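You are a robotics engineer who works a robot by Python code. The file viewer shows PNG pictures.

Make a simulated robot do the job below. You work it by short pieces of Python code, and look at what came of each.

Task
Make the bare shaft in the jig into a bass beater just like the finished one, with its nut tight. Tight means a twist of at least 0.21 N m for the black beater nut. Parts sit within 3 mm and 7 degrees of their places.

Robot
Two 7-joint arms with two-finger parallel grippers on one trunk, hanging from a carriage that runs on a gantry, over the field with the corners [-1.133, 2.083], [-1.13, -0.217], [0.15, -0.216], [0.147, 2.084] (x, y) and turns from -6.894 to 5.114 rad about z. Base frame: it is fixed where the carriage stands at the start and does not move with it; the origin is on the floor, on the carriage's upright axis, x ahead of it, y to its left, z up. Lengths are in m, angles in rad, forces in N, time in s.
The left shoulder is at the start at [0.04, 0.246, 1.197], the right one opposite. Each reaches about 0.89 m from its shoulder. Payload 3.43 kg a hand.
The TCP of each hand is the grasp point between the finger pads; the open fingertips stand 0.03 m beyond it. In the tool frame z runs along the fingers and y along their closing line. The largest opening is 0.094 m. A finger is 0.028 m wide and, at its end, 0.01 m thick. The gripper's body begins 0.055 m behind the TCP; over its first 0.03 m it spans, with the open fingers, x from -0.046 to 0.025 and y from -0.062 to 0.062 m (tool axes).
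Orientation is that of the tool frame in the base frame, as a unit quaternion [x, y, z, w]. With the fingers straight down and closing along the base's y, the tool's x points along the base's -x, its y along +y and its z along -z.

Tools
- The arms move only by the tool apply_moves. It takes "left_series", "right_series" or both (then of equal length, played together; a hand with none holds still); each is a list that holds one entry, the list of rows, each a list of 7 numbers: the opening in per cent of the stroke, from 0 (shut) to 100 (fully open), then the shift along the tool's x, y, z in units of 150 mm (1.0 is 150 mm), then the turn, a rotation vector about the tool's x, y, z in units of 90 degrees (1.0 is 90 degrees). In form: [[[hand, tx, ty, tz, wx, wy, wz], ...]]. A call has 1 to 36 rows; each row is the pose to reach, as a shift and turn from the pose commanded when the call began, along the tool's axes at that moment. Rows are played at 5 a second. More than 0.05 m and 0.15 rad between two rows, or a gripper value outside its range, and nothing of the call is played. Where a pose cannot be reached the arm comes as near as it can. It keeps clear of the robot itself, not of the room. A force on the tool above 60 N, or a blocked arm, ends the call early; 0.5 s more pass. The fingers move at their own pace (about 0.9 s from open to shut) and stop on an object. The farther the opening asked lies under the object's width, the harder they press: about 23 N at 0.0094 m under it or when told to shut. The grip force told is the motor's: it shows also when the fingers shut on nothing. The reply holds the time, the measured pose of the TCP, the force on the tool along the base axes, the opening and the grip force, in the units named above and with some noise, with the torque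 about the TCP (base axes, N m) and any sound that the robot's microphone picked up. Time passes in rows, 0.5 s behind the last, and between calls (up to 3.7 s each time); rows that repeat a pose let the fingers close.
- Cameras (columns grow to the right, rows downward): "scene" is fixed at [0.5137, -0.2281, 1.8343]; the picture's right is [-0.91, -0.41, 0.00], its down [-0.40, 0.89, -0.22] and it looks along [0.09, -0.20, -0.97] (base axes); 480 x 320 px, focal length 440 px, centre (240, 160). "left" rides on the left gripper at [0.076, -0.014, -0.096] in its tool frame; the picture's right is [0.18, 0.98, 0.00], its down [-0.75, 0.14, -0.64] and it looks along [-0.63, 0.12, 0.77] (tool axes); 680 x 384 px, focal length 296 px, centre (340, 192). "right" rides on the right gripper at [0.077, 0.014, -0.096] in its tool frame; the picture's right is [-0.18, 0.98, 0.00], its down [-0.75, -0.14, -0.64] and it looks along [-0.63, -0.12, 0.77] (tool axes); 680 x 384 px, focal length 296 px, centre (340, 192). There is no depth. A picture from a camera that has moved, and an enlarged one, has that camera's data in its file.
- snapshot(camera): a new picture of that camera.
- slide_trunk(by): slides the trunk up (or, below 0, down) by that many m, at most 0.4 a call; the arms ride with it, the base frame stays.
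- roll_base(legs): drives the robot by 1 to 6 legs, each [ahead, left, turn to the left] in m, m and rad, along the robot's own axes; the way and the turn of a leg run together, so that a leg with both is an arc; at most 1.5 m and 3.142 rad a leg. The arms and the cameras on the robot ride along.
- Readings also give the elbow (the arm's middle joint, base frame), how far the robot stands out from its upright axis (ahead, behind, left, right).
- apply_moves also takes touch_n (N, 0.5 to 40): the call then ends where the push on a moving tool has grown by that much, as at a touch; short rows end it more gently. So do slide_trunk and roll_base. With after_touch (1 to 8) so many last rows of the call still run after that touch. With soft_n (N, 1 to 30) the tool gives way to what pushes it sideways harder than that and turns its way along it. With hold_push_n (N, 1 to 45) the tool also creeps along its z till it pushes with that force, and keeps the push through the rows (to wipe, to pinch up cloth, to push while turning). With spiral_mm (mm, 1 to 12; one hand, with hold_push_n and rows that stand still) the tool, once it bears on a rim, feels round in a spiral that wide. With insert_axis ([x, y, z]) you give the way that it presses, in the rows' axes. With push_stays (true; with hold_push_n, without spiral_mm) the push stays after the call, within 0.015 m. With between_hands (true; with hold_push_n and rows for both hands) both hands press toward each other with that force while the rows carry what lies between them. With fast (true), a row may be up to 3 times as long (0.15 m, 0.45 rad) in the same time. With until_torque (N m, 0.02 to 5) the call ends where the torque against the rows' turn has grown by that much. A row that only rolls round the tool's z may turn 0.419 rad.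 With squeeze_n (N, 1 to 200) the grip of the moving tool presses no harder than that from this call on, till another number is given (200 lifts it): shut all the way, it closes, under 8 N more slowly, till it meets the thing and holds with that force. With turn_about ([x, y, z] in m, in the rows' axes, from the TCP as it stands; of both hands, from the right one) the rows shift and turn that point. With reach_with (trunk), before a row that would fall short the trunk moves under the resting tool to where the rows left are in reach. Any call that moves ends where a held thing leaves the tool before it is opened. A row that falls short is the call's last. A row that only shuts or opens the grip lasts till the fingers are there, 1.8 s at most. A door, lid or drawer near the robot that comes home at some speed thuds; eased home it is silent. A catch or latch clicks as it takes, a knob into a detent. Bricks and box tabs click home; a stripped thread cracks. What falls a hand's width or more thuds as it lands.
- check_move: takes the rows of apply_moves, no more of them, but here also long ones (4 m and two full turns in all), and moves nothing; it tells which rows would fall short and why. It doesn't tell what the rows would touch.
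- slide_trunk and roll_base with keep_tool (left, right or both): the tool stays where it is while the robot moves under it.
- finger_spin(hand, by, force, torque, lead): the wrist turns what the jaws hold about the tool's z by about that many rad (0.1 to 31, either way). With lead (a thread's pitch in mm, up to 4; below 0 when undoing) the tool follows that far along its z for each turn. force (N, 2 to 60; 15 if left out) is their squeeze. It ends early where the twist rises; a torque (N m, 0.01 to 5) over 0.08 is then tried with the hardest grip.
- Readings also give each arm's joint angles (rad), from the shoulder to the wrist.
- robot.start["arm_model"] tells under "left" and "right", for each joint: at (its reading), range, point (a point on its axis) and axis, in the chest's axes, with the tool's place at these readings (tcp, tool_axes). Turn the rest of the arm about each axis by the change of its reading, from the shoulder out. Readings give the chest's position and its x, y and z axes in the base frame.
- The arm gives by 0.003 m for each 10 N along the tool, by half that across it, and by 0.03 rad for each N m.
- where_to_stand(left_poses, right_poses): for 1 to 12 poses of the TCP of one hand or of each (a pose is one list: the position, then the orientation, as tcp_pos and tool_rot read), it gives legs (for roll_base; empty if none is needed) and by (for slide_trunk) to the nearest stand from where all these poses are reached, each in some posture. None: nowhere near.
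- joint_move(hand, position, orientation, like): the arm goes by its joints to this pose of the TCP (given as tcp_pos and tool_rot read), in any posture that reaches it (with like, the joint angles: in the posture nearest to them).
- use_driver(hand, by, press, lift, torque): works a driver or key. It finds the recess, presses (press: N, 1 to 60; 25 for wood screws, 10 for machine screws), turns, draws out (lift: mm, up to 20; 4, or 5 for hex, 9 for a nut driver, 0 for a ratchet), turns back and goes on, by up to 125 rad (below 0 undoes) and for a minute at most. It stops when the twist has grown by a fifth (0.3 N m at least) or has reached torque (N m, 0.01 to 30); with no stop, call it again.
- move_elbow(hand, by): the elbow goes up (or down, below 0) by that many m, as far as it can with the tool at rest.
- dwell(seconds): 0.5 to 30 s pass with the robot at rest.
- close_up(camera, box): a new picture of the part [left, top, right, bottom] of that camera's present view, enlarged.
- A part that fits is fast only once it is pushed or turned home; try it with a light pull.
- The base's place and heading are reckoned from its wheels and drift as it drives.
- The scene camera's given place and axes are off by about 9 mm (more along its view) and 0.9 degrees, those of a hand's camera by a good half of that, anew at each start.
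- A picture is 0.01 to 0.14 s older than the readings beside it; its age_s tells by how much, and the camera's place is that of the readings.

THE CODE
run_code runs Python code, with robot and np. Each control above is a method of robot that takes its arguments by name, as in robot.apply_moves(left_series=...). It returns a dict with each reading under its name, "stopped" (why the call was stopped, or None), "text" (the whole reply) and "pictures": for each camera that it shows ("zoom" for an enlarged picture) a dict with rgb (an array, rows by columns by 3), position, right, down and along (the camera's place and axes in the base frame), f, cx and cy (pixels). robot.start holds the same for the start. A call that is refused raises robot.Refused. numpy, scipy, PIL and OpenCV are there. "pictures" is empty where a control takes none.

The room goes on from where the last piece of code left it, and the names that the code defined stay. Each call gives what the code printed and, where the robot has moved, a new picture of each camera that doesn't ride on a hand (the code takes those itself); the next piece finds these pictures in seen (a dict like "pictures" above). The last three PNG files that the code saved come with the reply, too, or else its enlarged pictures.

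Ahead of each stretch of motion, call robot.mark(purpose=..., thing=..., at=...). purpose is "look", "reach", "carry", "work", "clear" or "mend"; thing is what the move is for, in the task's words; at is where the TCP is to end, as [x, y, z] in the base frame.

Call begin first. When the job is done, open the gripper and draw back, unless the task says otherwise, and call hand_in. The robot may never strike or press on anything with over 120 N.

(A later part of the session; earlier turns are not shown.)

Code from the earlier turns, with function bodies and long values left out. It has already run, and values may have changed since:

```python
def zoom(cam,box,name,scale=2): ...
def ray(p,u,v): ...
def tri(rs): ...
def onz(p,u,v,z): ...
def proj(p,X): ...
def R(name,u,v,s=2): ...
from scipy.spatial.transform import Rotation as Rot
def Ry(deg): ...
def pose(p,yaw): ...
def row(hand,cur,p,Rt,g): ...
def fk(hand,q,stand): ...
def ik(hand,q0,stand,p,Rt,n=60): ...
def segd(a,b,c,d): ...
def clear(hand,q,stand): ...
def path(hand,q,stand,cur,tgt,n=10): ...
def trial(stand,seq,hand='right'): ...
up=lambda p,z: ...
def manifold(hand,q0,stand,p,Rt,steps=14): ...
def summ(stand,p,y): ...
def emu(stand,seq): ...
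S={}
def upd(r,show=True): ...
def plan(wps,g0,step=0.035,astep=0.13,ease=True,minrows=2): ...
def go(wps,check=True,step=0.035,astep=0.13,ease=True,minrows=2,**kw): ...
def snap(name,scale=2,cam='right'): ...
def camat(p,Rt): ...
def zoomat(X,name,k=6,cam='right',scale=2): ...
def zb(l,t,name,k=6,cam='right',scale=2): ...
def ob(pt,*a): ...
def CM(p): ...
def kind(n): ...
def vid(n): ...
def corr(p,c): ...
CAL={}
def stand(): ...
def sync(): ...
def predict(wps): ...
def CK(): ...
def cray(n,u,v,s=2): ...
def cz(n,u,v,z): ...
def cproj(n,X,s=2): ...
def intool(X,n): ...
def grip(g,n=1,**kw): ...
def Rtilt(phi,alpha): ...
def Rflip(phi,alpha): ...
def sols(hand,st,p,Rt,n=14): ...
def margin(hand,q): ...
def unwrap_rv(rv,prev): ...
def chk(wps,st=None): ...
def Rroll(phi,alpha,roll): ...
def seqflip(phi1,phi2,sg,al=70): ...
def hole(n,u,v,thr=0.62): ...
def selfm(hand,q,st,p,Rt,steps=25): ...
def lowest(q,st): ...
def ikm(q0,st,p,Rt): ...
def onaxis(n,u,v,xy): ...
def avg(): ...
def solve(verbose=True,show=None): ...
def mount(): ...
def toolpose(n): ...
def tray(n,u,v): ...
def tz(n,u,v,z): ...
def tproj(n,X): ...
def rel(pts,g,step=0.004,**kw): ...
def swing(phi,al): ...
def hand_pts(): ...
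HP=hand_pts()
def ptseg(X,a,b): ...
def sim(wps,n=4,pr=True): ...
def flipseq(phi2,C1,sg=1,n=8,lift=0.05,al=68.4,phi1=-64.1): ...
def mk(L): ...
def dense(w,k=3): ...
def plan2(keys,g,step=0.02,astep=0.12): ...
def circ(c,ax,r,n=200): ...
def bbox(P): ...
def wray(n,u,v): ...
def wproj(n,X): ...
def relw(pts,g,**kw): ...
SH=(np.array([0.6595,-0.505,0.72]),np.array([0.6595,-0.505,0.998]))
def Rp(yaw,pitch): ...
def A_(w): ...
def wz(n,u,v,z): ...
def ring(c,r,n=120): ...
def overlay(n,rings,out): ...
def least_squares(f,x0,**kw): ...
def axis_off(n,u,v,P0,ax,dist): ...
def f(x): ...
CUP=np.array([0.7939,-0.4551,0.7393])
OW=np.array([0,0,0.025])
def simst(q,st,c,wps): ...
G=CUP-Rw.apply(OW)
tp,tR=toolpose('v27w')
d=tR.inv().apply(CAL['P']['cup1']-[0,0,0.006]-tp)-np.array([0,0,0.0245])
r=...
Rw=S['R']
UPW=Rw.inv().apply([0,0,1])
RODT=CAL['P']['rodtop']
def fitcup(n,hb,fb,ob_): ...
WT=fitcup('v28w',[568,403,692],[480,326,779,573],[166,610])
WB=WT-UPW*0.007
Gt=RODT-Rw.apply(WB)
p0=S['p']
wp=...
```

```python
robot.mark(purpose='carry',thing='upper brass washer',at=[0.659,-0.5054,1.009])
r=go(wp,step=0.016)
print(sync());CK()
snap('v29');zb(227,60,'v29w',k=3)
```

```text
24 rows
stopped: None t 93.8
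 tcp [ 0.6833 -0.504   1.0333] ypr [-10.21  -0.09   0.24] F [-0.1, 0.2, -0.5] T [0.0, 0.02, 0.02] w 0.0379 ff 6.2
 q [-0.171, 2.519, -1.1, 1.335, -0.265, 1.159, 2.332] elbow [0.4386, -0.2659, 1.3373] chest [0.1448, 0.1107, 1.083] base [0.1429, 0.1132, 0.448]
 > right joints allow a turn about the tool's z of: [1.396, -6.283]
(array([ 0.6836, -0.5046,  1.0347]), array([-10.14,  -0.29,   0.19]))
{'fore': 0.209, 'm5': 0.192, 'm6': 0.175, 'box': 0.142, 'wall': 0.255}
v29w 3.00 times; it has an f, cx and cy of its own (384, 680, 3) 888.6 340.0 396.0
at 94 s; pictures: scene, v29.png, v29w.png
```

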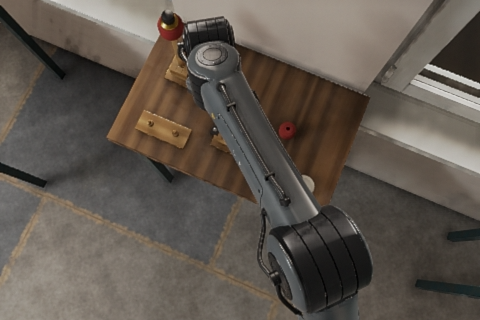

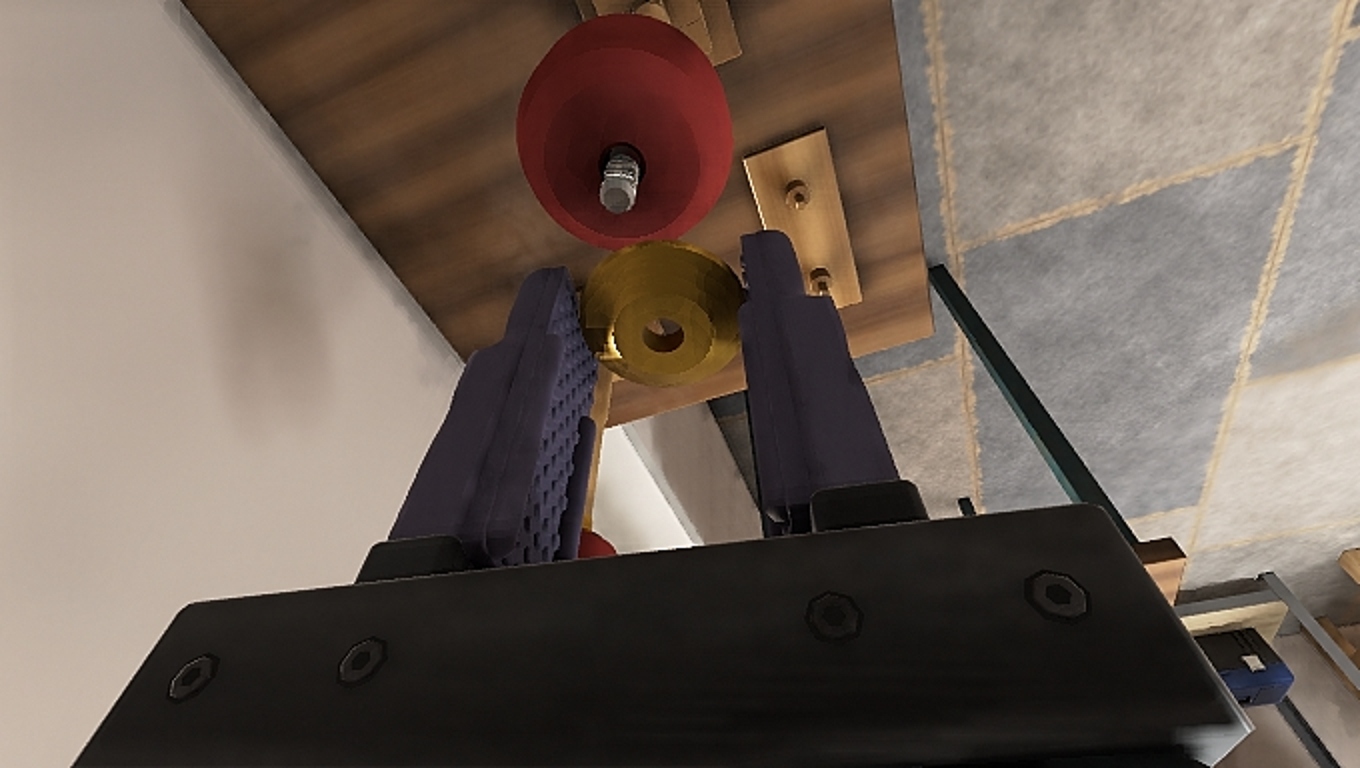

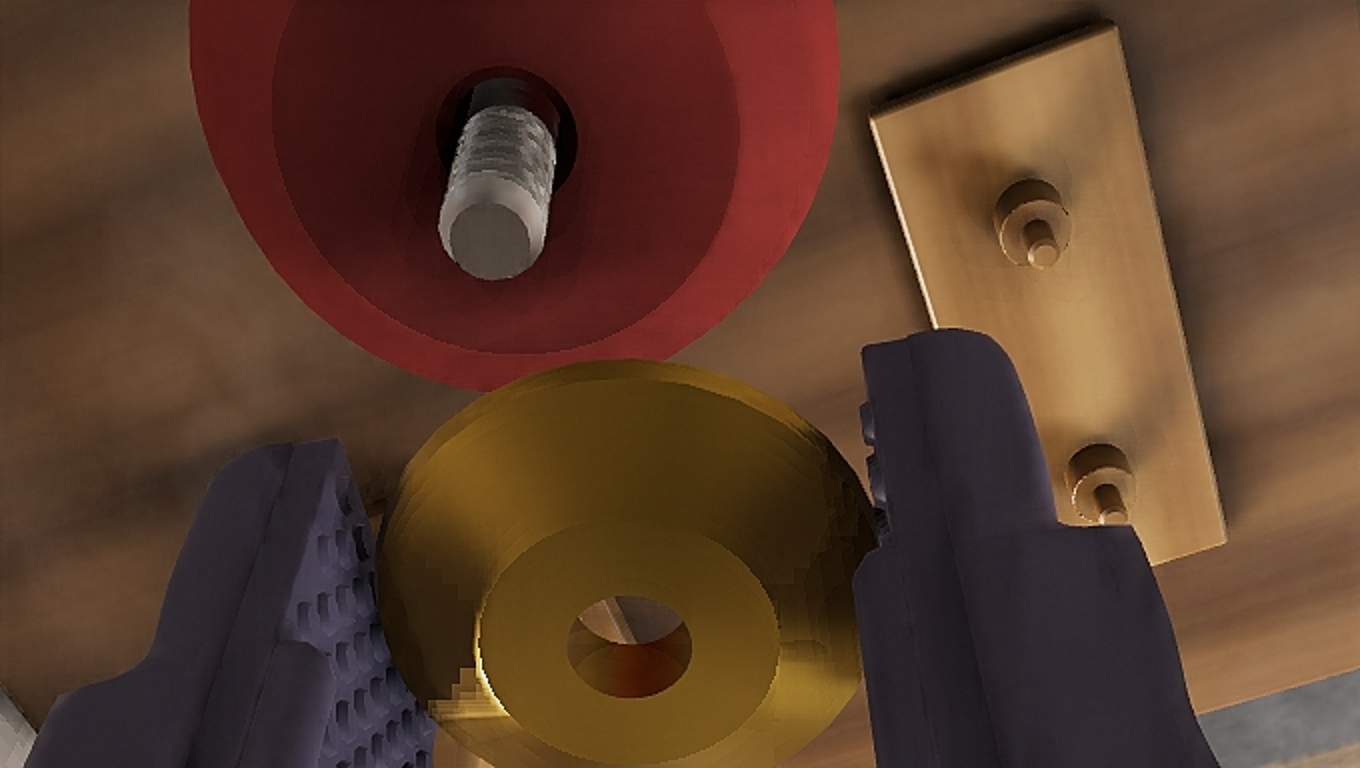

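```python
ob('rodtop',('v29w',490,241));ob('peg1',('v29w',1043,255));ob('tr1',('v29w',872,119))
solve(show=['rodtop'])
tp,tR=toolpose('v29w');RODT=CAL['P']['rodtop']
WT=fitcup('v28w',[568,403,692],[480,326,779,573],[166,610]);WB=WT-UPW*0.007
d=tR.inv().apply(RODT-tp)-WB;print('delta tool',d)
def f(x): return np.r_[bbox(tproj('v29w',circ(x,UPW,0.0191)))[[0,2,3]]-[272,740,354],bbox(tproj('v29w',circ(x,UPW,0.00583)))[:3]-[436,66,577]]
s=least_squares(f,WB+d-UPW*0.02,x_scale=0.001);print('head top rel',s.x-WB,s.fun.round(1),'world',tp+tR.apply(s.x))
avg()
if np.linalg.norm(d-[0.024,-0.004,0.011])<0.005:
    r=rel([list(d*[0.75,0.75,0.25]),list(d-[0,0,0.002])],0,step=0.006)
    zb(227,60,'v30w',k=3)
```

```text
cost 33.42853145176746 right mount [ 0.0042 -0.0013  0.0066  0.0017 -0.0022  0.001 ] sd [0.0002 0.0004 0.0007 0.0015 0.0015 0.001 ] tool [ 0.0135 -0.0135  0.0296  0.0007]
rodtop [ 0.6593 -0.5055  0.9991] [0.0005 0.0004 0.0008]
big residuals []
[-0.0004 -0.      0.0167] [-0.5 -0.6  0.1 -1.1 -1.9  1.5 -1.3  2.5  1.4]
delta tool [ 0.0244 -0.0058  0.0119]
head top rel [ 0.0246 -0.0061  0.0325] [-0.1 -0.6  0.1 -0.3 -0.1  0.9] world [ 0.6591 -0.5057  0.9785]
stopped: None t 95.1
 tcp [ 0.6576 -0.5049  1.0237] ypr [-10.21  -0.1    0.12] F [0.9, 0.1, -0.6] T [-0.02, -0.03, 0.01] w 0.0379 ff 6.9
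 q [-0.117, 2.543, -1.147, 1.421, -0.272, 1.108, 2.3] elbow [0.4197, -0.2645, 1.3446] chest [0.1447, 0.1108, 1.083] base [0.1429, 0.1132, 0.448]
 > right joints allow a turn about the tool's z of: [1.396, -5.411]
 moved [ 0.0254 -0.0058  0.0093]
v30w 3.00 times; it has an f, cx and cy of its own (384, 680, 3) 888.6 340.0 396.0
at 95 s; pictures: scene, v30w.png
```

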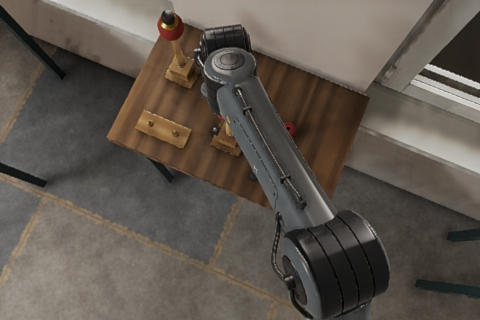

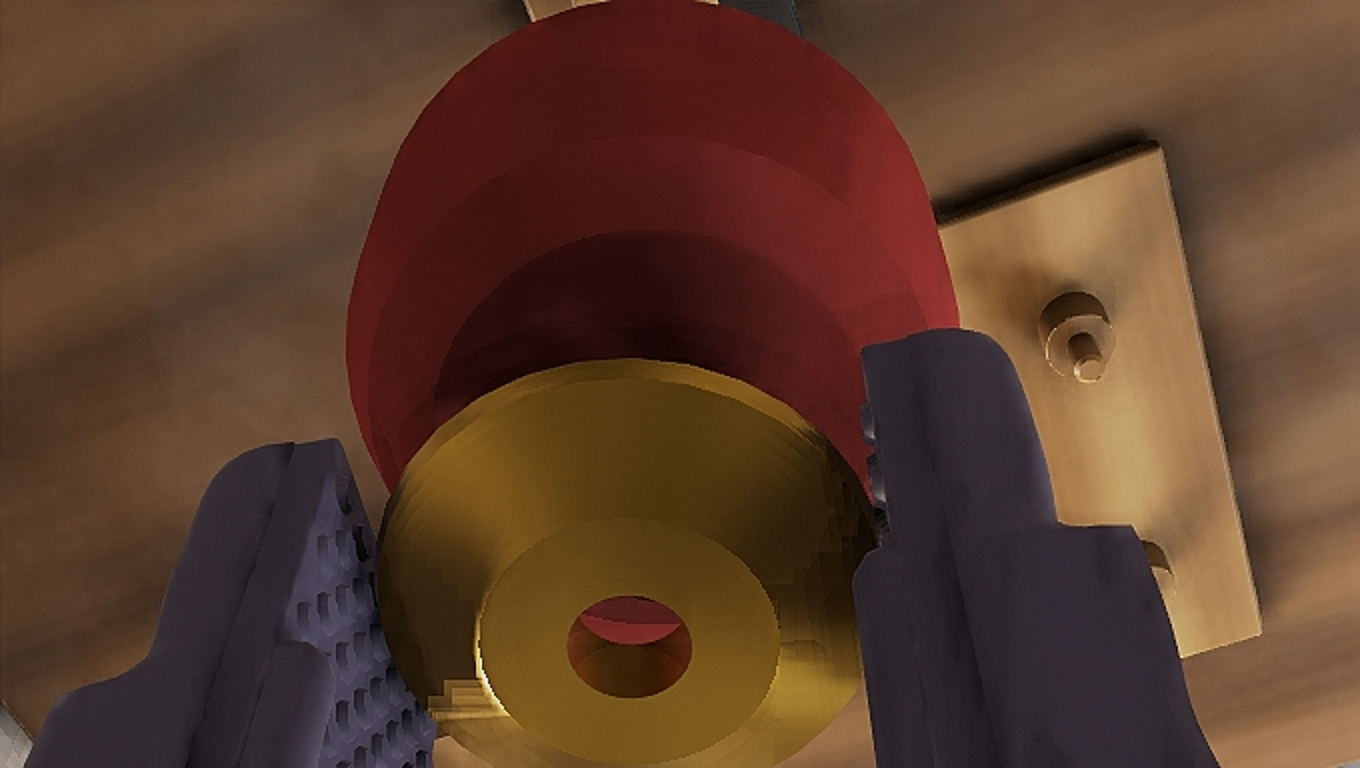

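```python
H29=s.x.copy()
def sil(n,x,r): 
    b=np.array([bbox(tproj(n,circ(x-UPW*h,UPW,r))) for h in (0.0125,0.02)]);return np.array([b[:,0].min(),b[:,2].max()])
rs=least_squares(lambda r:sil('v29w',H29,r[0])-[189,840],[0.028],x_scale=0.001);print(rs.x,rs.fun)
def f(x): return np.r_[bbox(tproj('v30w',circ(x,UPW,0.0191)))[[0,1,3]]-[433,230,624],sil('v30w',x,rs.x[0])-[346,960]]
s2=least_squares(f,WB-UPW*0.0226,x_scale=0.001);print(s2.fun.round(1))
d2=s2.x-WB-(H29-WB-d);print('rod tip rel. washer bottom',d2)
```

```text
[0.0283] [0.5608 0.5777]
[-0.5  0.1 -0.2  0.4  0.2]
rod tip rel. washer bottom [-0.0009  0.0014  0.004 ]
at 95 s; pictures: none, as the robot has not moved
```

```python
avg()
r=rel([[-0.0007,0.0013,0.0012],[-0.0007,0.0013,0.0175]],0,step=0.0015,touch_n=3)
zb(227,60,'v31w',k=3)
```

```text
stopped: stopped in row 13 (right hand): the force on the tool changed by as much as was asked; the commanded pose now lies on the row's line, as far along as the tool got t 98.4
 tcp [ 0.6583 -0.505   1.0089] ypr [-10.21  -0.22   0.13] F [0.1, -0.2, -0.1] T [-0.02, 0.0, -0.03] w 0.0379 ff 6.7
 q [-0.119, 2.524, -1.136, 1.438, -0.281, 1.072, 2.302] elbow [0.4239, -0.2716, 1.3377] chest [0.1449, 0.1107, 1.083] base [0.1429, 0.1132, 0.448]
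 > right joints allow a turn about the tool's z of: [1.396, -5.585]
 > stopped in row 13 (right hand): the force on the tool changed by as much as was asked; the commanded pose now lies on the row's line, as far along as the tool got
 moved [-0.0015  0.0002  0.0153]
v31w 3.00 times; it has an f, cx and cy of its own (384, 680, 3) 888.6 340.0 396.0
at 98 s; pictures: scene, v31w.png
```

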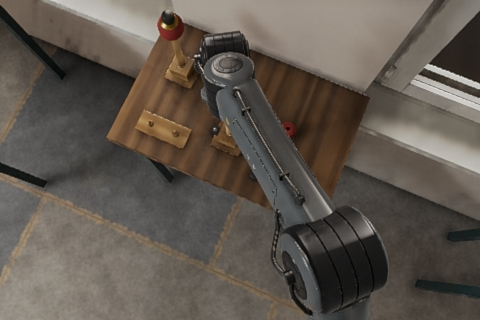

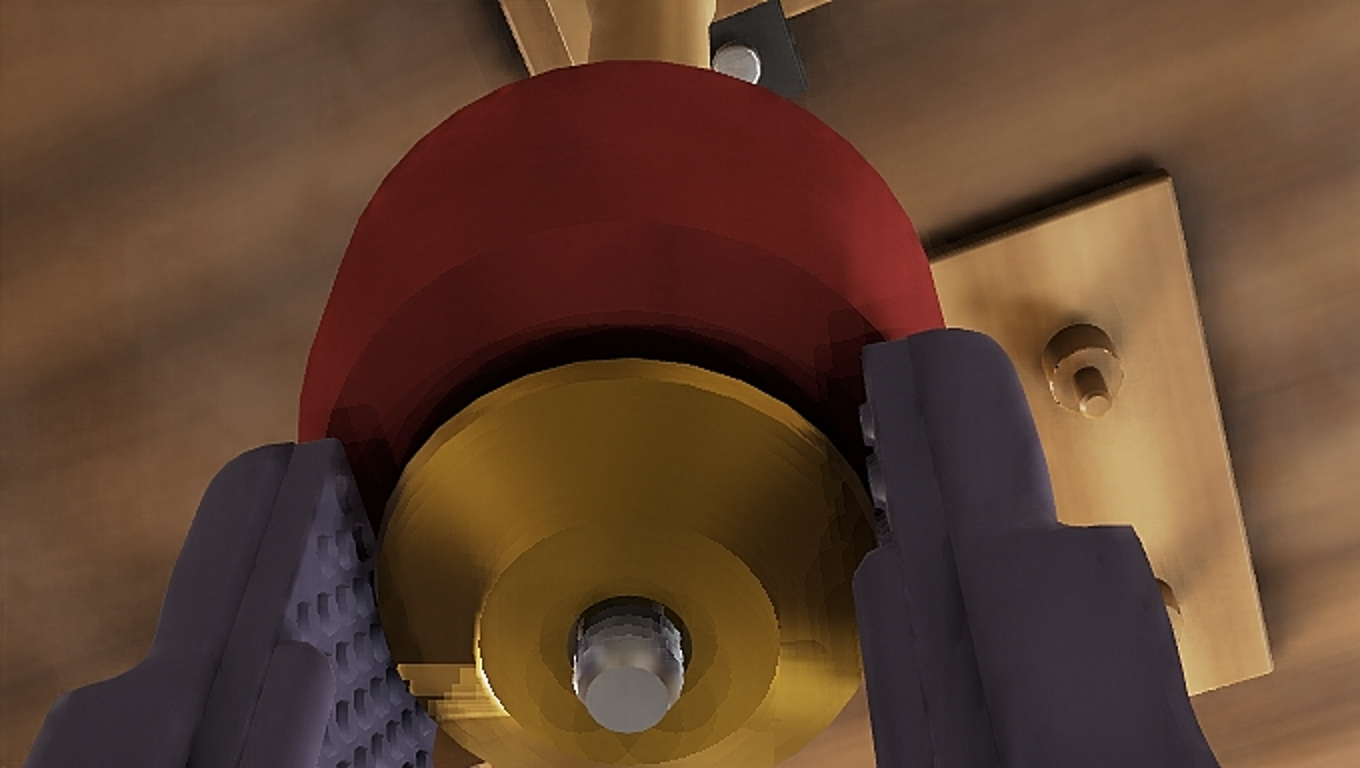

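```python
NUT=np.array([0.5612,-0.4364,0.7212])
def headclear(q,st):
    P,A,tcp,Rc=fk('right',q,st);c=np.array([[0.6595,-0.505,0.95],[0.6595,-0.505,0.97]])
    caps={'fore':(P[3],P[4],0.048),'m5':(P[4]-0.025*A[4],P[4]+0.025*A[4],0.045),'m6':(P[5]-0.025*A[5],P[5]+0.025*A[5],0.043),'box':(P[6],P[6]+0.05*A[5],0.022)}
    return {k:round(float(ptseg(c,a,b).min()-r-0.029),3) for k,(a,b,r) in caps.items()}
avg()
for yaw in (-10,20):
    Rn=Rp(yaw,0);Rm=Rp((yaw-10)/2,0)
    w=A_([(S['p']+[-0.003,0.002,0.025],Rw),([0.60,-0.465,1.035],Rm),([0.56,-0.432,0.96],Rn),([0.559,-0.434,0.85],Rn),(NUT+[0,0,0.06],Rn),(NUT+[0,0,0.0325],Rn)])
    print(yaw,chk(w))
    q=np.array(S['r']['right_joint angles']);c=(S['p'],S['R'])
    for p,Rt in dense(w,2):
        q,e=path('right',q,stand(),c,(p,Rt),4);c=(p,Rt);X=Rt.apply(HP)+p
        print(p.round(3),'e%.3f'%e,q.round(1),headclear(q,stand()),'hand %.3f'%(np.linalg.norm(X-[0.6595,-0.505,0.96],axis=1).min()-0.031))
```

```text
-10 every row is in reach
[ 0.658 -0.504  1.022] e0.000 [-0.1  2.5 -1.1  1.4 -0.3  1.1  2.3] {'fore': 0.21, 'm5': 0.194, 'm6': 0.17, 'box': 0.136} hand 0.019
[ 0.656 -0.503  1.034] e0.000 [-0.1  2.5 -1.1  1.4 -0.5  1.1  2.2] {'fore': 0.221, 'm5': 0.206, 'm6': 0.182, 'box': 0.148} hand 0.027
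[ 0.628 -0.484  1.035] e0.000 [ 0.1  2.5 -1.   1.5 -0.8  1.   2. ] {'fore': 0.236, 'm5': 0.223, 'm6': 0.184, 'box': 0.151} hand 0.023
[ 0.6   -0.465  1.035] e0.000 [ 0.3  2.5 -0.9  1.6 -1.   0.9  1.9] {'fore': 0.251, 'm5': 0.242, 'm6': 0.189, 'box': 0.155} hand 0.038
[ 0.58  -0.448  0.997] e0.000 [ 0.4  2.5 -1.   1.8 -1.   0.8  2. ] {'fore': 0.232, 'm5': 0.228, 'm6': 0.161, 'box': 0.128} hand 0.044
[ 0.56  -0.432  0.96 ] e0.000 [ 0.5  2.5 -1.   1.9 -1.   0.6  2. ] {'fore': 0.215, 'm5': 0.217, 'm6': 0.139, 'box': 0.11} hand 0.054
[ 0.56  -0.433  0.905] e0.000 [ 0.5  2.4 -1.1  1.9 -0.9  0.5  2.1] {'fore': 0.171, 'm5': 0.173, 'm6': 0.095, 'box': 0.073} hand 0.034
[ 0.559 -0.434  0.85 ] e0.000 [ 0.5  2.3 -1.2  1.9 -0.9  0.4  2.1] {'fore': 0.129, 'm5': 0.126, 'm6': 0.059, 'box': 0.052} hand 0.035
[ 0.56  -0.435  0.816] e0.000 [ 0.6  2.3 -1.3  1.9 -0.8  0.3  2.1] {'fore': 0.104, 'm5': 0.097, 'm6': 0.043, 'box': 0.05} hand 0.033
[ 0.561 -0.436  0.781] e0.000 [ 0.6  2.2 -1.4  1.9 -0.8  0.3  2.1] {'fore': 0.082, 'm5': 0.071, 'm6': 0.035, 'box': 0.054} hand 0.038
[ 0.561 -0.436  0.767] e0.000 [ 0.6  2.2 -1.4  1.9 -0.7  0.3  2.1] {'fore': 0.074, 'm5': 0.063, 'm6': 0.036, 'box': 0.059} hand 0.045
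[ 0.561 -0.436  0.754] e0.000 [ 0.6  2.1 -1.4  1.9 -0.7  0.3  2.1] {'fore': 0.068, 'm5': 0.055, 'm6': 0.035, 'box': 0.066} hand 0.053
20 every row is in reach
[ 0.658 -0.504  1.022] e0.000 [-0.1  2.5 -1.1  1.4 -0.3  1.1  2.3] {'fore': 0.21, 'm5': 0.194, 'm6': 0.17, 'box': 0.136} hand 0.019
[ 0.656 -0.503  1.034] e0.000 [-0.1  2.5 -1.1  1.4 -0.5  1.1  2.2] {'fore': 0.221, 'm5': 0.206, 'm6': 0.182, 'box': 0.148} hand 0.027
[ 0.628 -0.484  1.035] e0.000 [ 0.1  2.5 -1.   1.5 -0.8  1.   1.8] {'fore': 0.236, 'm5': 0.223, 'm6': 0.184, 'box': 0.151} hand 0.020
[ 0.6   -0.465  1.035] e0.000 [ 0.3  2.5 -0.9  1.6 -1.   0.9  1.6] {'fore': 0.251, 'm5': 0.242, 'm6': 0.189, 'box': 0.155} hand 0.031
[ 0.58  -0.448  0.997] e0.000 [ 0.4  2.5 -1.   1.8 -1.   0.8  1.6] {'fore': 0.232, 'm5': 0.228, 'm6': 0.161, 'box': 0.128} hand 0.032
[ 0.56  -0.432  0.96 ] e0.000 [ 0.5  2.5 -1.1  1.9 -0.9  0.7  1.5] {'fore': 0.215, 'm5': 0.217, 'm6': 0.139, 'box': 0.11} hand 0.048
[ 0.56  -0.433  0.905] e0.000 [ 0.5  2.4 -1.1  1.9 -0.9  0.5  1.6] {'fore': 0.172, 'm5': 0.174, 'm6': 0.095, 'box': 0.074} hand 0.026
[ 0.559 -0.434  0.85 ] e0.000 [ 0.5  2.3 -1.2  1.9 -0.8  0.4  1.6] {'fore': 0.13, 'm5': 0.126, 'm6': 0.059, 'box': 0.053} hand 0.026
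[ 0.56  -0.435  0.816] e0.000 [ 0.5  2.3 -1.3  1.9 -0.8  0.4  1.6] {'fore': 0.104, 'm5': 0.098, 'm6': 0.043, 'box': 0.051} hand 0.024
[ 0.561 -0.436  0.781] e0.000 [ 0.5  2.2 -1.3  1.9 -0.7  0.3  1.6] {'fore': 0.082, 'm5': 0.072, 'm6': 0.036, 'box': 0.055} hand 0.030
[ 0.561 -0.436  0.767] e0.000 [ 0.5  2.2 -1.4  1.9 -0.7  0.3  1.6] {'fore': 0.075, 'm5': 0.063, 'm6': 0.036, 'box': 0.06} hand 0.037
[ 0.561 -0.436  0.754] e0.000 [ 0.5  2.1 -1.4  1.9 -0.7  0.3  1.6] {'fore': 0.069, 'm5': 0.056, 'm6': 0.036, 'box': 0.067} hand 0.047
at 98 s; pictures: scene
```

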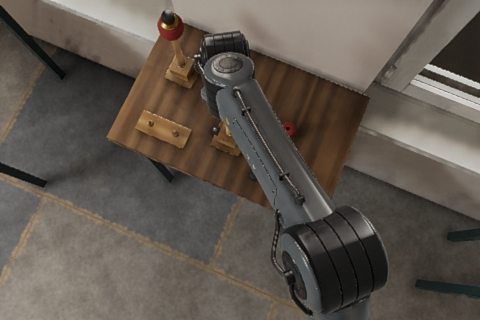

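```python
Rn=Rp(-10,0)
robot.mark(purpose='clear',thing='upper brass washer',at=[0.656,-0.503,1.037])
r=upd(robot.apply_moves(right_series=[[[54,0,0,0,0,0,0]]]));S['g']=54;avg()
zb(227,60,'v32w',k=3)
robot.mark(purpose='reach',thing='black beater nut',at=[0.5612,-0.4364,0.7537])
r=go([(S['p']+[-0.004,0.002,0.027],Rn,54),([0.605,-0.468,1.036],Rn,54),([0.562,-0.433,0.96],Rn,50),([0.559,-0.434,0.85],Rn,46),(NUT+[0,0,0.06],Rn,46)],step=0.03)
print(sync());CK();print(headclear(np.array(S['r']['right_joint angles']),stand()))
snap('v33');zoomat(NUT+[0,0,0.012],'v33n',k=4)
```

```text
stopped: None t 99.1
 tcp [ 0.6583 -0.505   1.0089] ypr [-10.21  -0.22   0.13] F [-0.5, -0.3, 0.1] T [0.01, 0.02, 0.0] w 0.051 ff 0.0
 q [-0.119, 2.524, -1.136, 1.438, -0.281, 1.072, 2.302] elbow [0.4239, -0.2716, 1.3377] chest [0.1448, 0.1108, 1.083] base [0.1429, 0.1132, 0.448]
 > right joints allow a turn about the tool's z of: [1.396, -5.585]
v32w 3.00 times; it has an f, cx and cy of its own (384, 680, 3) 888.6 340.0 396.0
14 rows
stopped: None t 102.4
 tcp [ 0.5606 -0.4345  0.7805] ypr [-9.87  0.46 -0.04] F [-0.5, -0.9, -0.2] T [-0.03, 0.0, 0.0] w 0.0436 ff 0.1
 q [0.71, 2.164, -1.396, 1.871, -0.895, 0.26, 2.032] elbow [0.3265, -0.4065, 1.2132] chest [0.1449, 0.1107, 1.0826] base [0.1429, 0.1132, 0.448]
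 > right joints allow a turn about the tool's z of: [1.047, -5.585]
(array([ 0.5611, -0.4349,  0.7816]), array([-9.94,  0.16, -0.04]))
{'fore': 0.088, 'm5': 0.075, 'm6': 0.055, 'box': 0.067, 'wall': 0.283}
{'fore': 0.079, 'm5': 0.068, 'm6': 0.034, 'box': 0.052}
v33n 4.00 times; it has an f, cx and cy of its own (384, 680, 3) 1184.8 352.0 432.0
at 102 s; pictures: scene, v32w.png, v33.png, v33n.png
```

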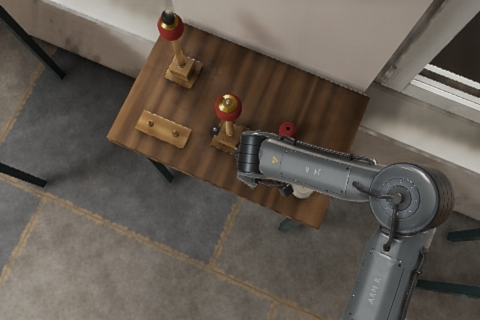

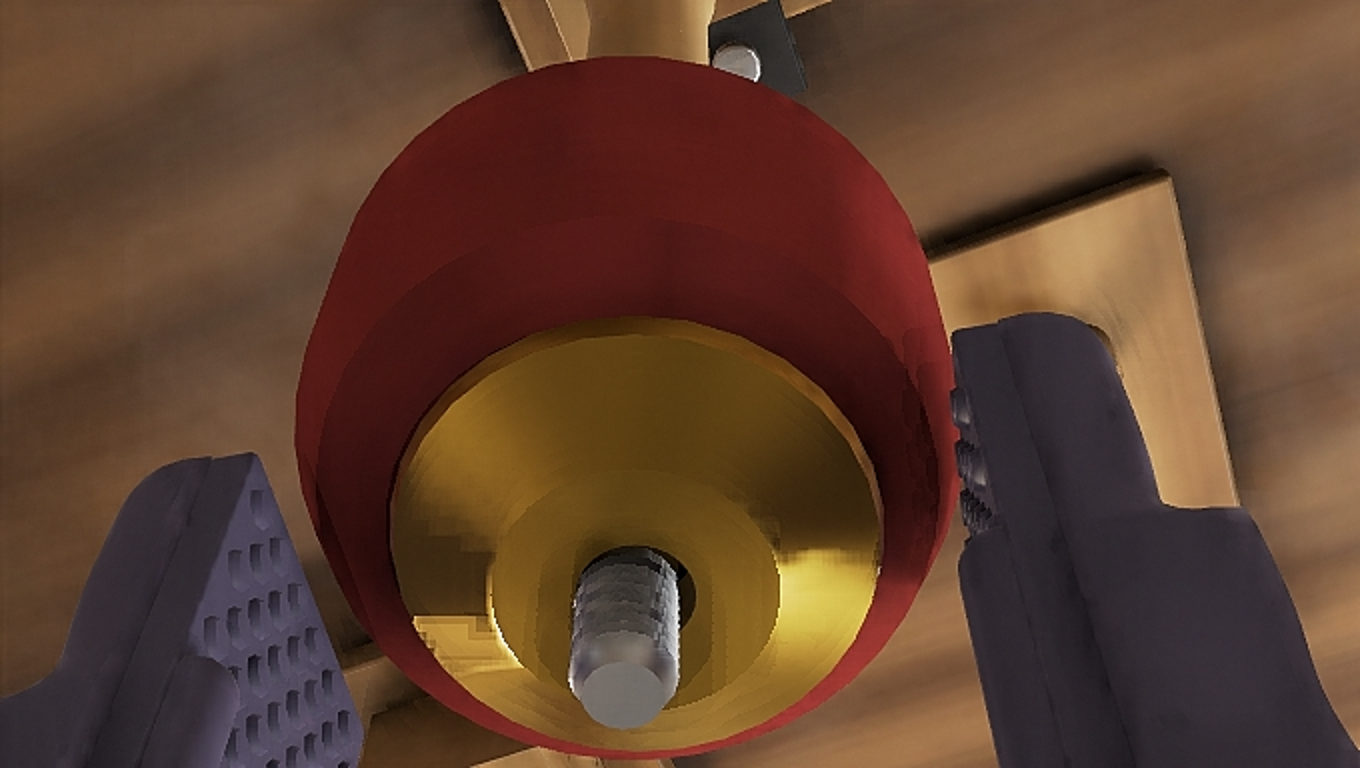

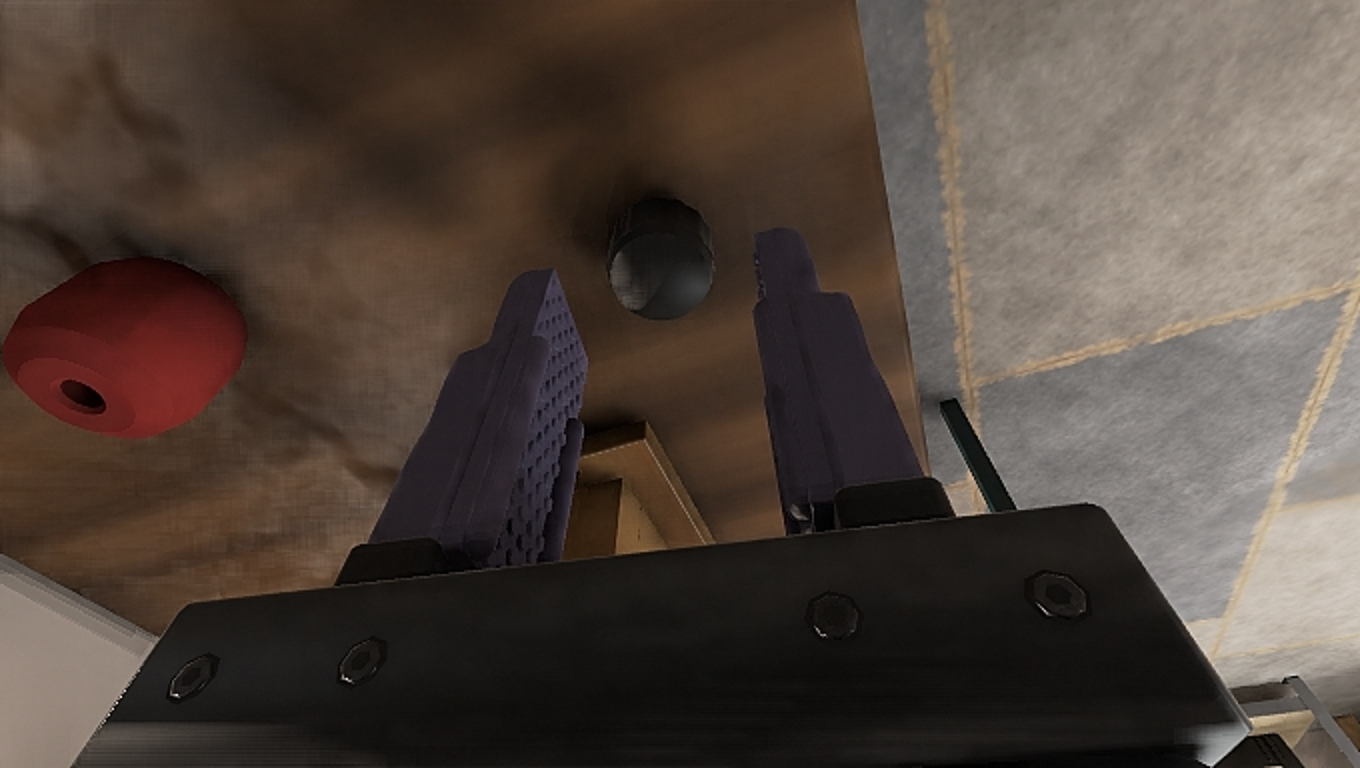

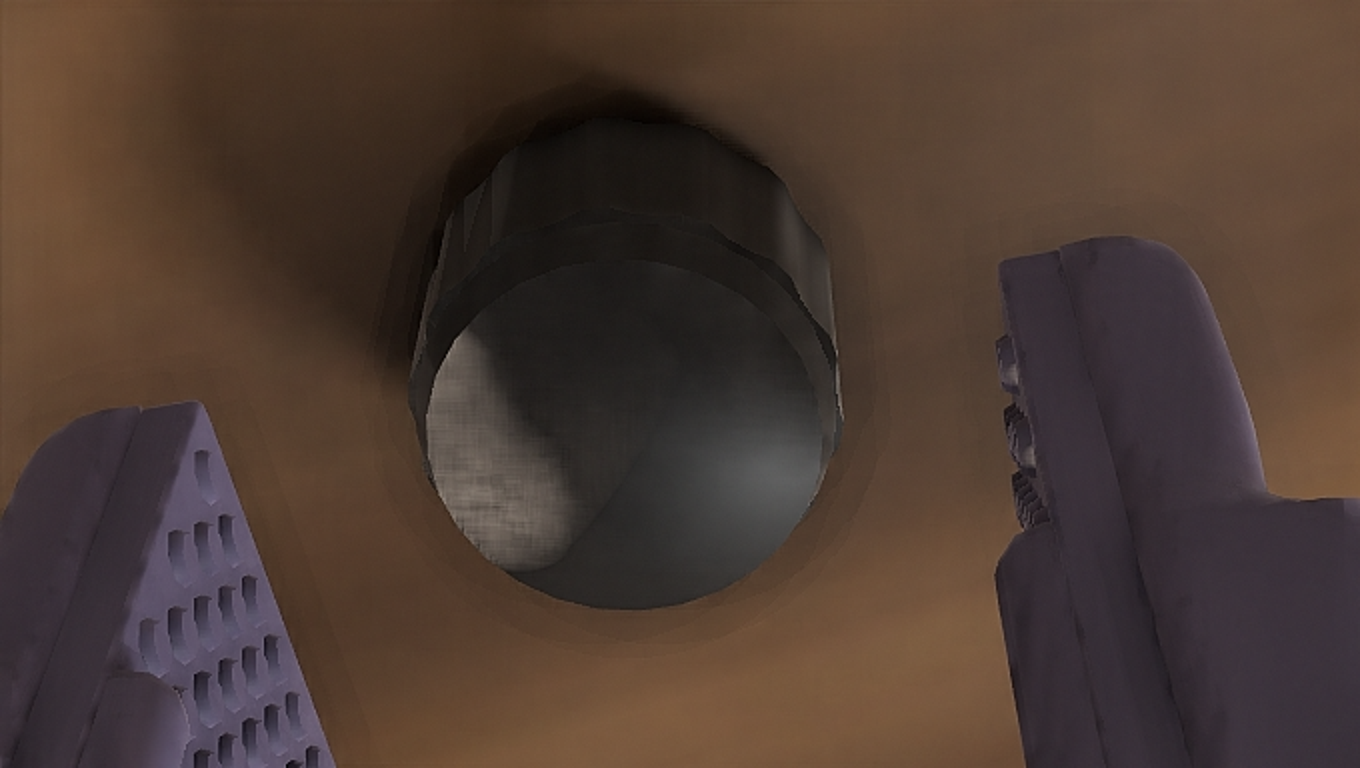

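```python
zn=CAL['P']['nut2'][2]
s=least_squares(lambda x:bbox(wproj('v7n',ring([x[0],x[1],zn],x[2])))-[205,155,684,653],[0.561,-0.436,0.013],x_scale=0.001);print(s.x,s.fun.round(1));rc=s.x[2]
avg();UPN=S['R'].inv().apply([0,0,1])
s=least_squares(lambda x:bbox(tproj('v33n',circ(x,UPN,rc)))-[427,259,823,610],[0,0,0.04],x_scale=0.001);print('cap in tool',s.x,s.fun.round(1),'world',S['p']+S['R'].apply(s.x))
zt=S['p'][2]-zn;print('by height',zt,tz('v33n',625,442,zt))
CAPT=(s.x+tz('v33n',625,442,zt))/2
d=CAPT-np.array([0,0,0.0296+0.003-(zn-0.7212)]);print(d)
Rn=Rp(-10,0)
if abs(d[0])<0.004 and abs(d[1])<0.004 and 0.022<d[2]<0.034:
    tgt=S['p']+S['R'].apply(d)
    r=go([(tgt+[0,0,0.008],Rn,46),(tgt,Rn,46)],step=0.009);avg()
    zb(227,92,'v34n',k=3)
```

```text
[ 0.5617 -0.4363  0.0125] [-0.1  0.1  0.1 -0.1]
cap in tool [-0.0003 -0.0013  0.0417] [-0.2  0.2  0.2 -0.2] world [ 0.5608 -0.4361  0.7393]
by height 0.041951748851276505 [-0.0003 -0.0014  0.042 ]
[-0.0003 -0.0013  0.0271]
5 rows
stopped: None t 103.7
 tcp [ 0.5619 -0.4369  0.7522] ypr [-9.98 -0.08  0.35] F [0.7, -0.3, 0.1] T [-0.05, 0.02, 0.03] w 0.0436 ff 0.1
 q [0.719, 2.121, -1.464, 1.848, -0.833, 0.229, 2.03] elbow [0.3331, -0.4075, 1.199] chest [0.1448, 0.1108, 1.0826] base [0.1429, 0.1132, 0.448]
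 > right joints allow a turn about the tool's z of: [1.047, -5.76]
v34n 3.00 times; it has an f, cx and cy of its own (384, 680, 3) 888.6 340.0 300.0
at 104 s; pictures: scene, v34n.png
```

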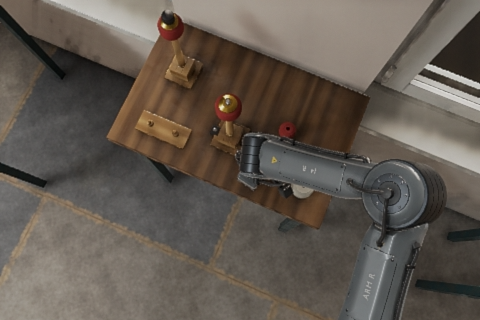

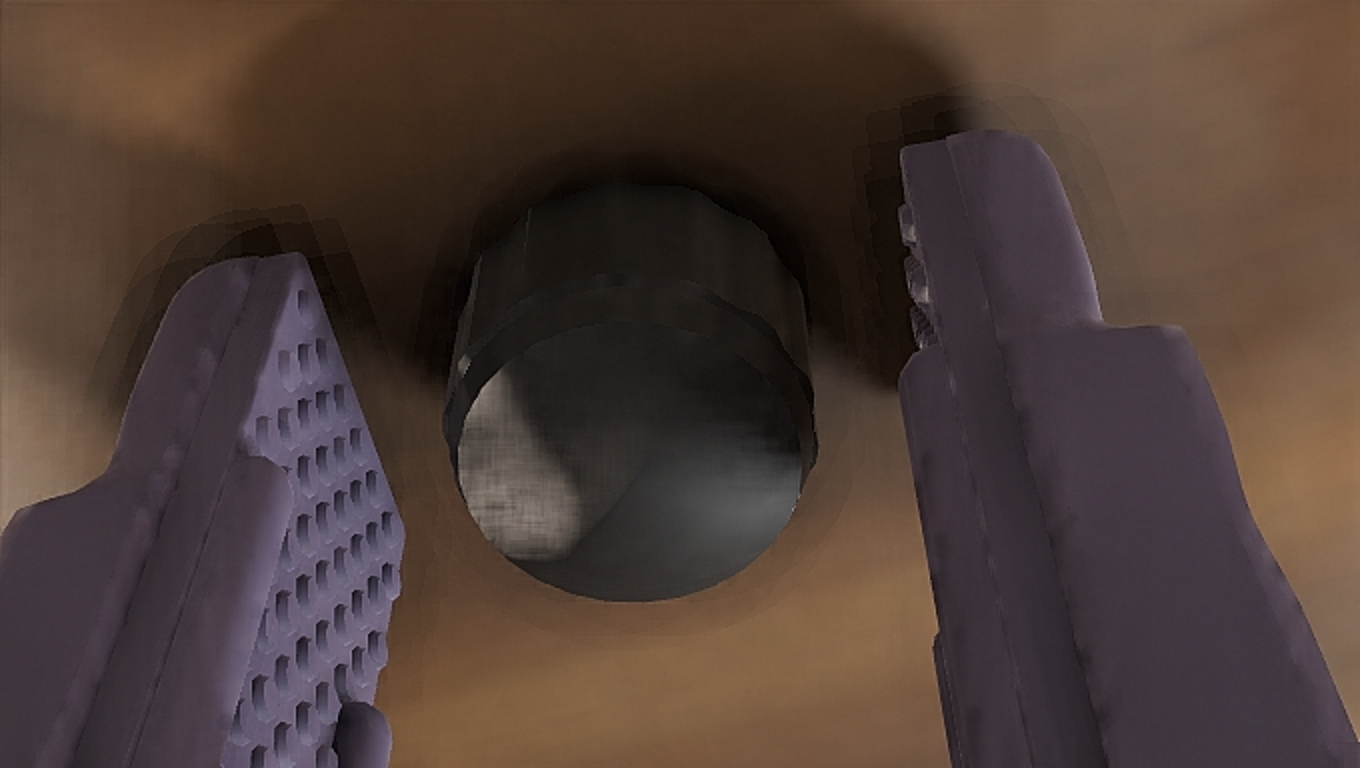

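```python
UPN=S['R'].inv().apply([0,0,1])
s=least_squares(lambda x:bbox(tproj('v34n',circ(x,UPN,rc)))-[458,321,803,602],[0,0,0.015],x_scale=0.001);print('cap in tool',s.x,s.fun.round(1))
if abs(s.x[0])<0.0012:
    r=upd(robot.apply_moves(right_series=[[[0,0,0,0,0,0,0]]],squeeze_n=14));S['g']=0;avg()
    zb(227,92,'v35n',k=3)
```

```text
cap in tool [-0.0006  0.0001  0.015 ] [ 0.2 -0.2 -0.2  0.2]
stopped: None t 105.1
 tcp [ 0.562  -0.4368  0.7521] ypr [-9.98 -0.08  0.35] F [0.3, 0.0, 0.1] T [0.0, 0.01, 0.01] w 0.0264 ff 13.2
 q [0.719, 2.121, -1.464, 1.848, -0.831, 0.229, 2.03] elbow [0.3331, -0.4075, 1.199] chest [0.1448, 0.1108, 1.0826] base [0.1429, 0.1132, 0.448]
 > right joints allow a turn about the tool's z of: [1.047, -5.76]
v35n 3.00 times; it has an f, cx and cy of its own (384, 680, 3) 888.6 340.0 300.0
at 105 s; pictures: scene, v35n.png
```

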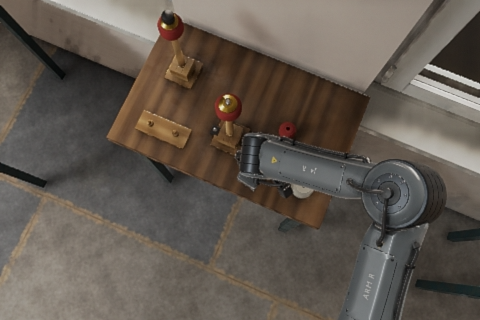

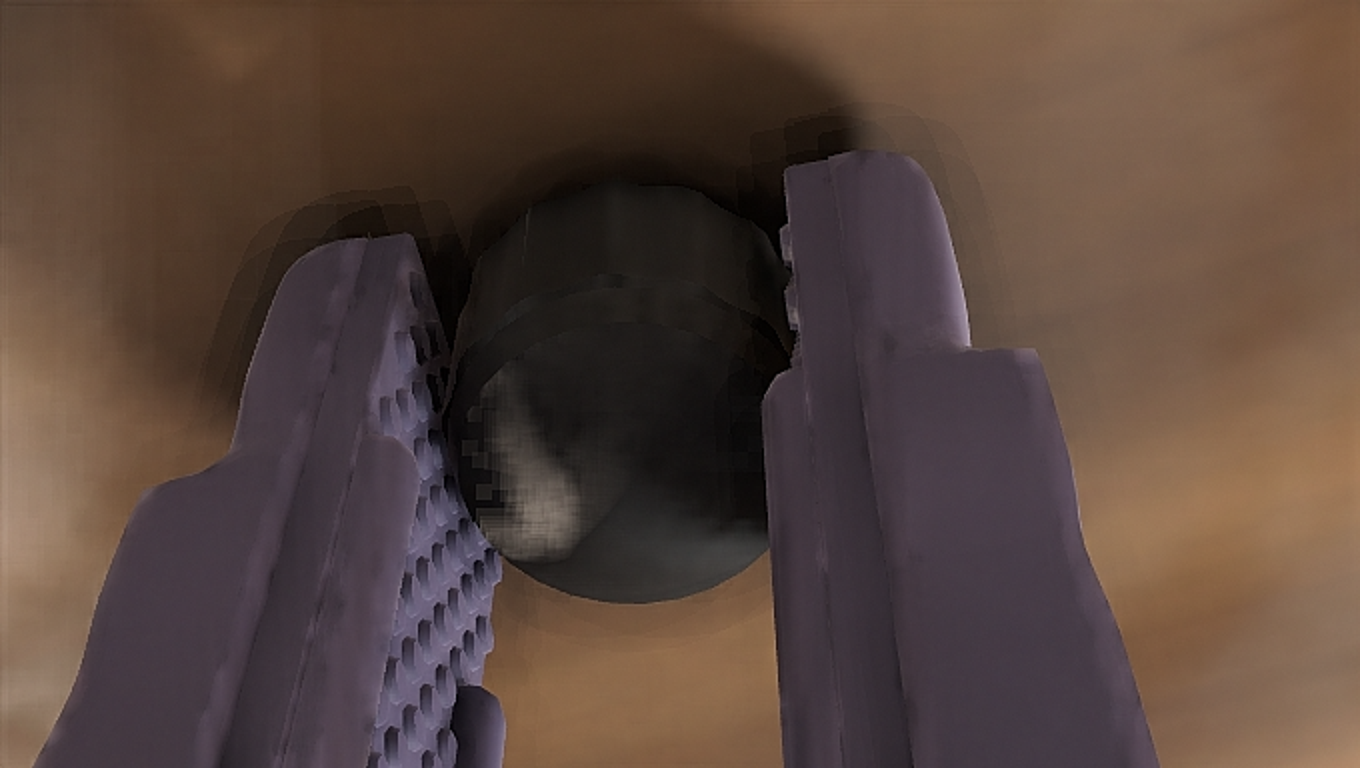

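```python
NB=np.array([-0.0006,0.0001,0.015])-UPN*(zn-0.7212);print('nut bottom in tool',NB)
def Rup(yaw):
    """tool pose at this yaw with the nut's axis upright"""
    Rt=Ry(yaw);a=Rt.apply(UPN);return Rot.from_rotvec(np.cross(a,[0,0,1]))*Rt
avg();p0=S['p']
Gn=RODT-Rup(140).apply(NB);print(Gn)
wp=[(p0+[-0.001,0.001,0.025],Rup(-5),0),([0.555,-0.432,0.86],Rup(25),0),([0.557,-0.433,0.97],Rup(65),0),([0.60,-0.465,1.045],Rup(105),0),(Gn+[0,0,0.006],Rup(140),0)]
q=np.array(S['r']['right_joint angles']);c=(S['p'],S['R'])
for p,Rt in dense(A_([(p,R_) for p,R_,g in wp]),2):
    q,e=path('right',q,stand(),c,(p,Rt),4);c=(p,Rt);X=Rt.apply(HP)+p
    print(p.round(3),'e%.3f'%e,q.round(1),min(headclear(q,stand()).values()),'hand %.3f'%(np.linalg.norm(X-[0.6595,-0.505,0.96],axis=1).min()-0.031),'%.3f'%(ptseg(X,*SH).min()-0.005))
print(chk([(p,R_) for p,R_,g in wp]+[(Gn,Rup(140)),(Gn,Rup(60)),(Gn-[0,0,0.013],Rup(-30))]))
```

```text
nut bottom in tool [-0.0006 -0.      0.0329]
[ 0.6599 -0.5058  1.032 ]
[ 0.561 -0.436  0.766] e0.000 [ 0.7  2.1 -1.4  1.9 -0.9  0.2  2. ] 0.034 hand 0.044 0.056
[ 0.561 -0.435  0.778] e0.000 [ 0.7  2.2 -1.4  1.9 -0.9  0.3  2. ] 0.035 hand 0.037 0.055
[ 0.558 -0.434  0.819] e0.000 [ 0.7  2.3 -1.3  1.9 -0.9  0.3  1.7] 0.045 hand 0.026 0.051
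[ 0.555 -0.432  0.86 ] e0.000 [ 0.6  2.3 -1.2  1.9 -0.9  0.4  1.4] 0.056 hand 0.031 0.057
[ 0.556 -0.432  0.915] e0.000 [ 0.5  2.4 -1.1  1.9 -0.9  0.5  1.1] 0.079 hand 0.047 0.072
[ 0.557 -0.433  0.97 ] e0.000 [ 0.5  2.5 -1.   1.9 -1.   0.7  0.7] 0.117 hand 0.056 0.073
[ 0.578 -0.449  1.007] e0.000 [ 0.4  2.5 -1.   1.8 -1.   0.8  0.3] 0.136 hand 0.031 0.055
[ 0.6   -0.465  1.045] e0.000 [ 0.3  2.5 -0.9  1.6 -1.1  0.9 -0.2] 0.164 hand 0.038 0.040
[ 0.63  -0.485  1.041] e0.000 [ 0.1  2.5 -0.9  1.5 -1.   1.  -0.4] 0.157 hand 0.028 0.027
[ 0.66  -0.506  1.038] e0.000 [-0.   2.5 -0.9  1.3 -0.8  1.1 -0.7] 0.152 hand 0.031 0.035
every row is in reach
at 105 s; pictures: scene
```

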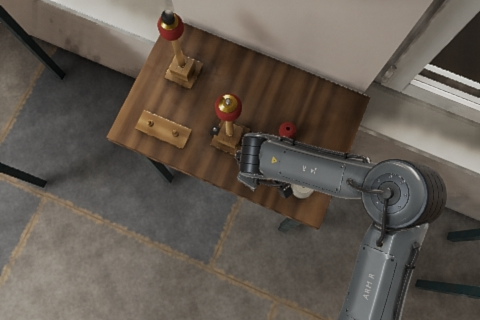

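```python
robot.mark(purpose='carry',thing='black beater nut',at=[float(x) for x in Gn])
r=go(wp,step=0.022,astep=0.125)
print(sync());CK()
snap('v36');zb(227,50,'v36n',k=3)
```

```text
23 rows
stopped: None t 110.0
 tcp [ 0.6601 -0.5045  1.0384] ypr [140.01   0.09   0.58] F [0.7, 0.0, -0.5] T [-0.02, 0.01, -0.02] w 0.0264 ff 13.8
 q [0.016, 2.405, -0.873, 1.274, -1.042, 1.018, -0.833] elbow [0.4092, -0.3067, 1.3186] chest [0.1461, 0.111, 1.0814] base [0.1429, 0.1132, 0.448]
 > right joints allow a turn about the tool's z of: [4.014, -2.618]
(array([ 0.6588, -0.5047,  1.0404]), array([139.87,   0.11,   0.54]))
{'fore': 0.223, 'm5': 0.209, 'm6': 0.179, 'box': 0.145, 'wall': 0.264}
v36n 3.00 times; it has an f, cx and cy of its own (384, 680, 3) 888.6 340.0 426.0
at 110 s; pictures: scene, v36.png, v36n.png
```

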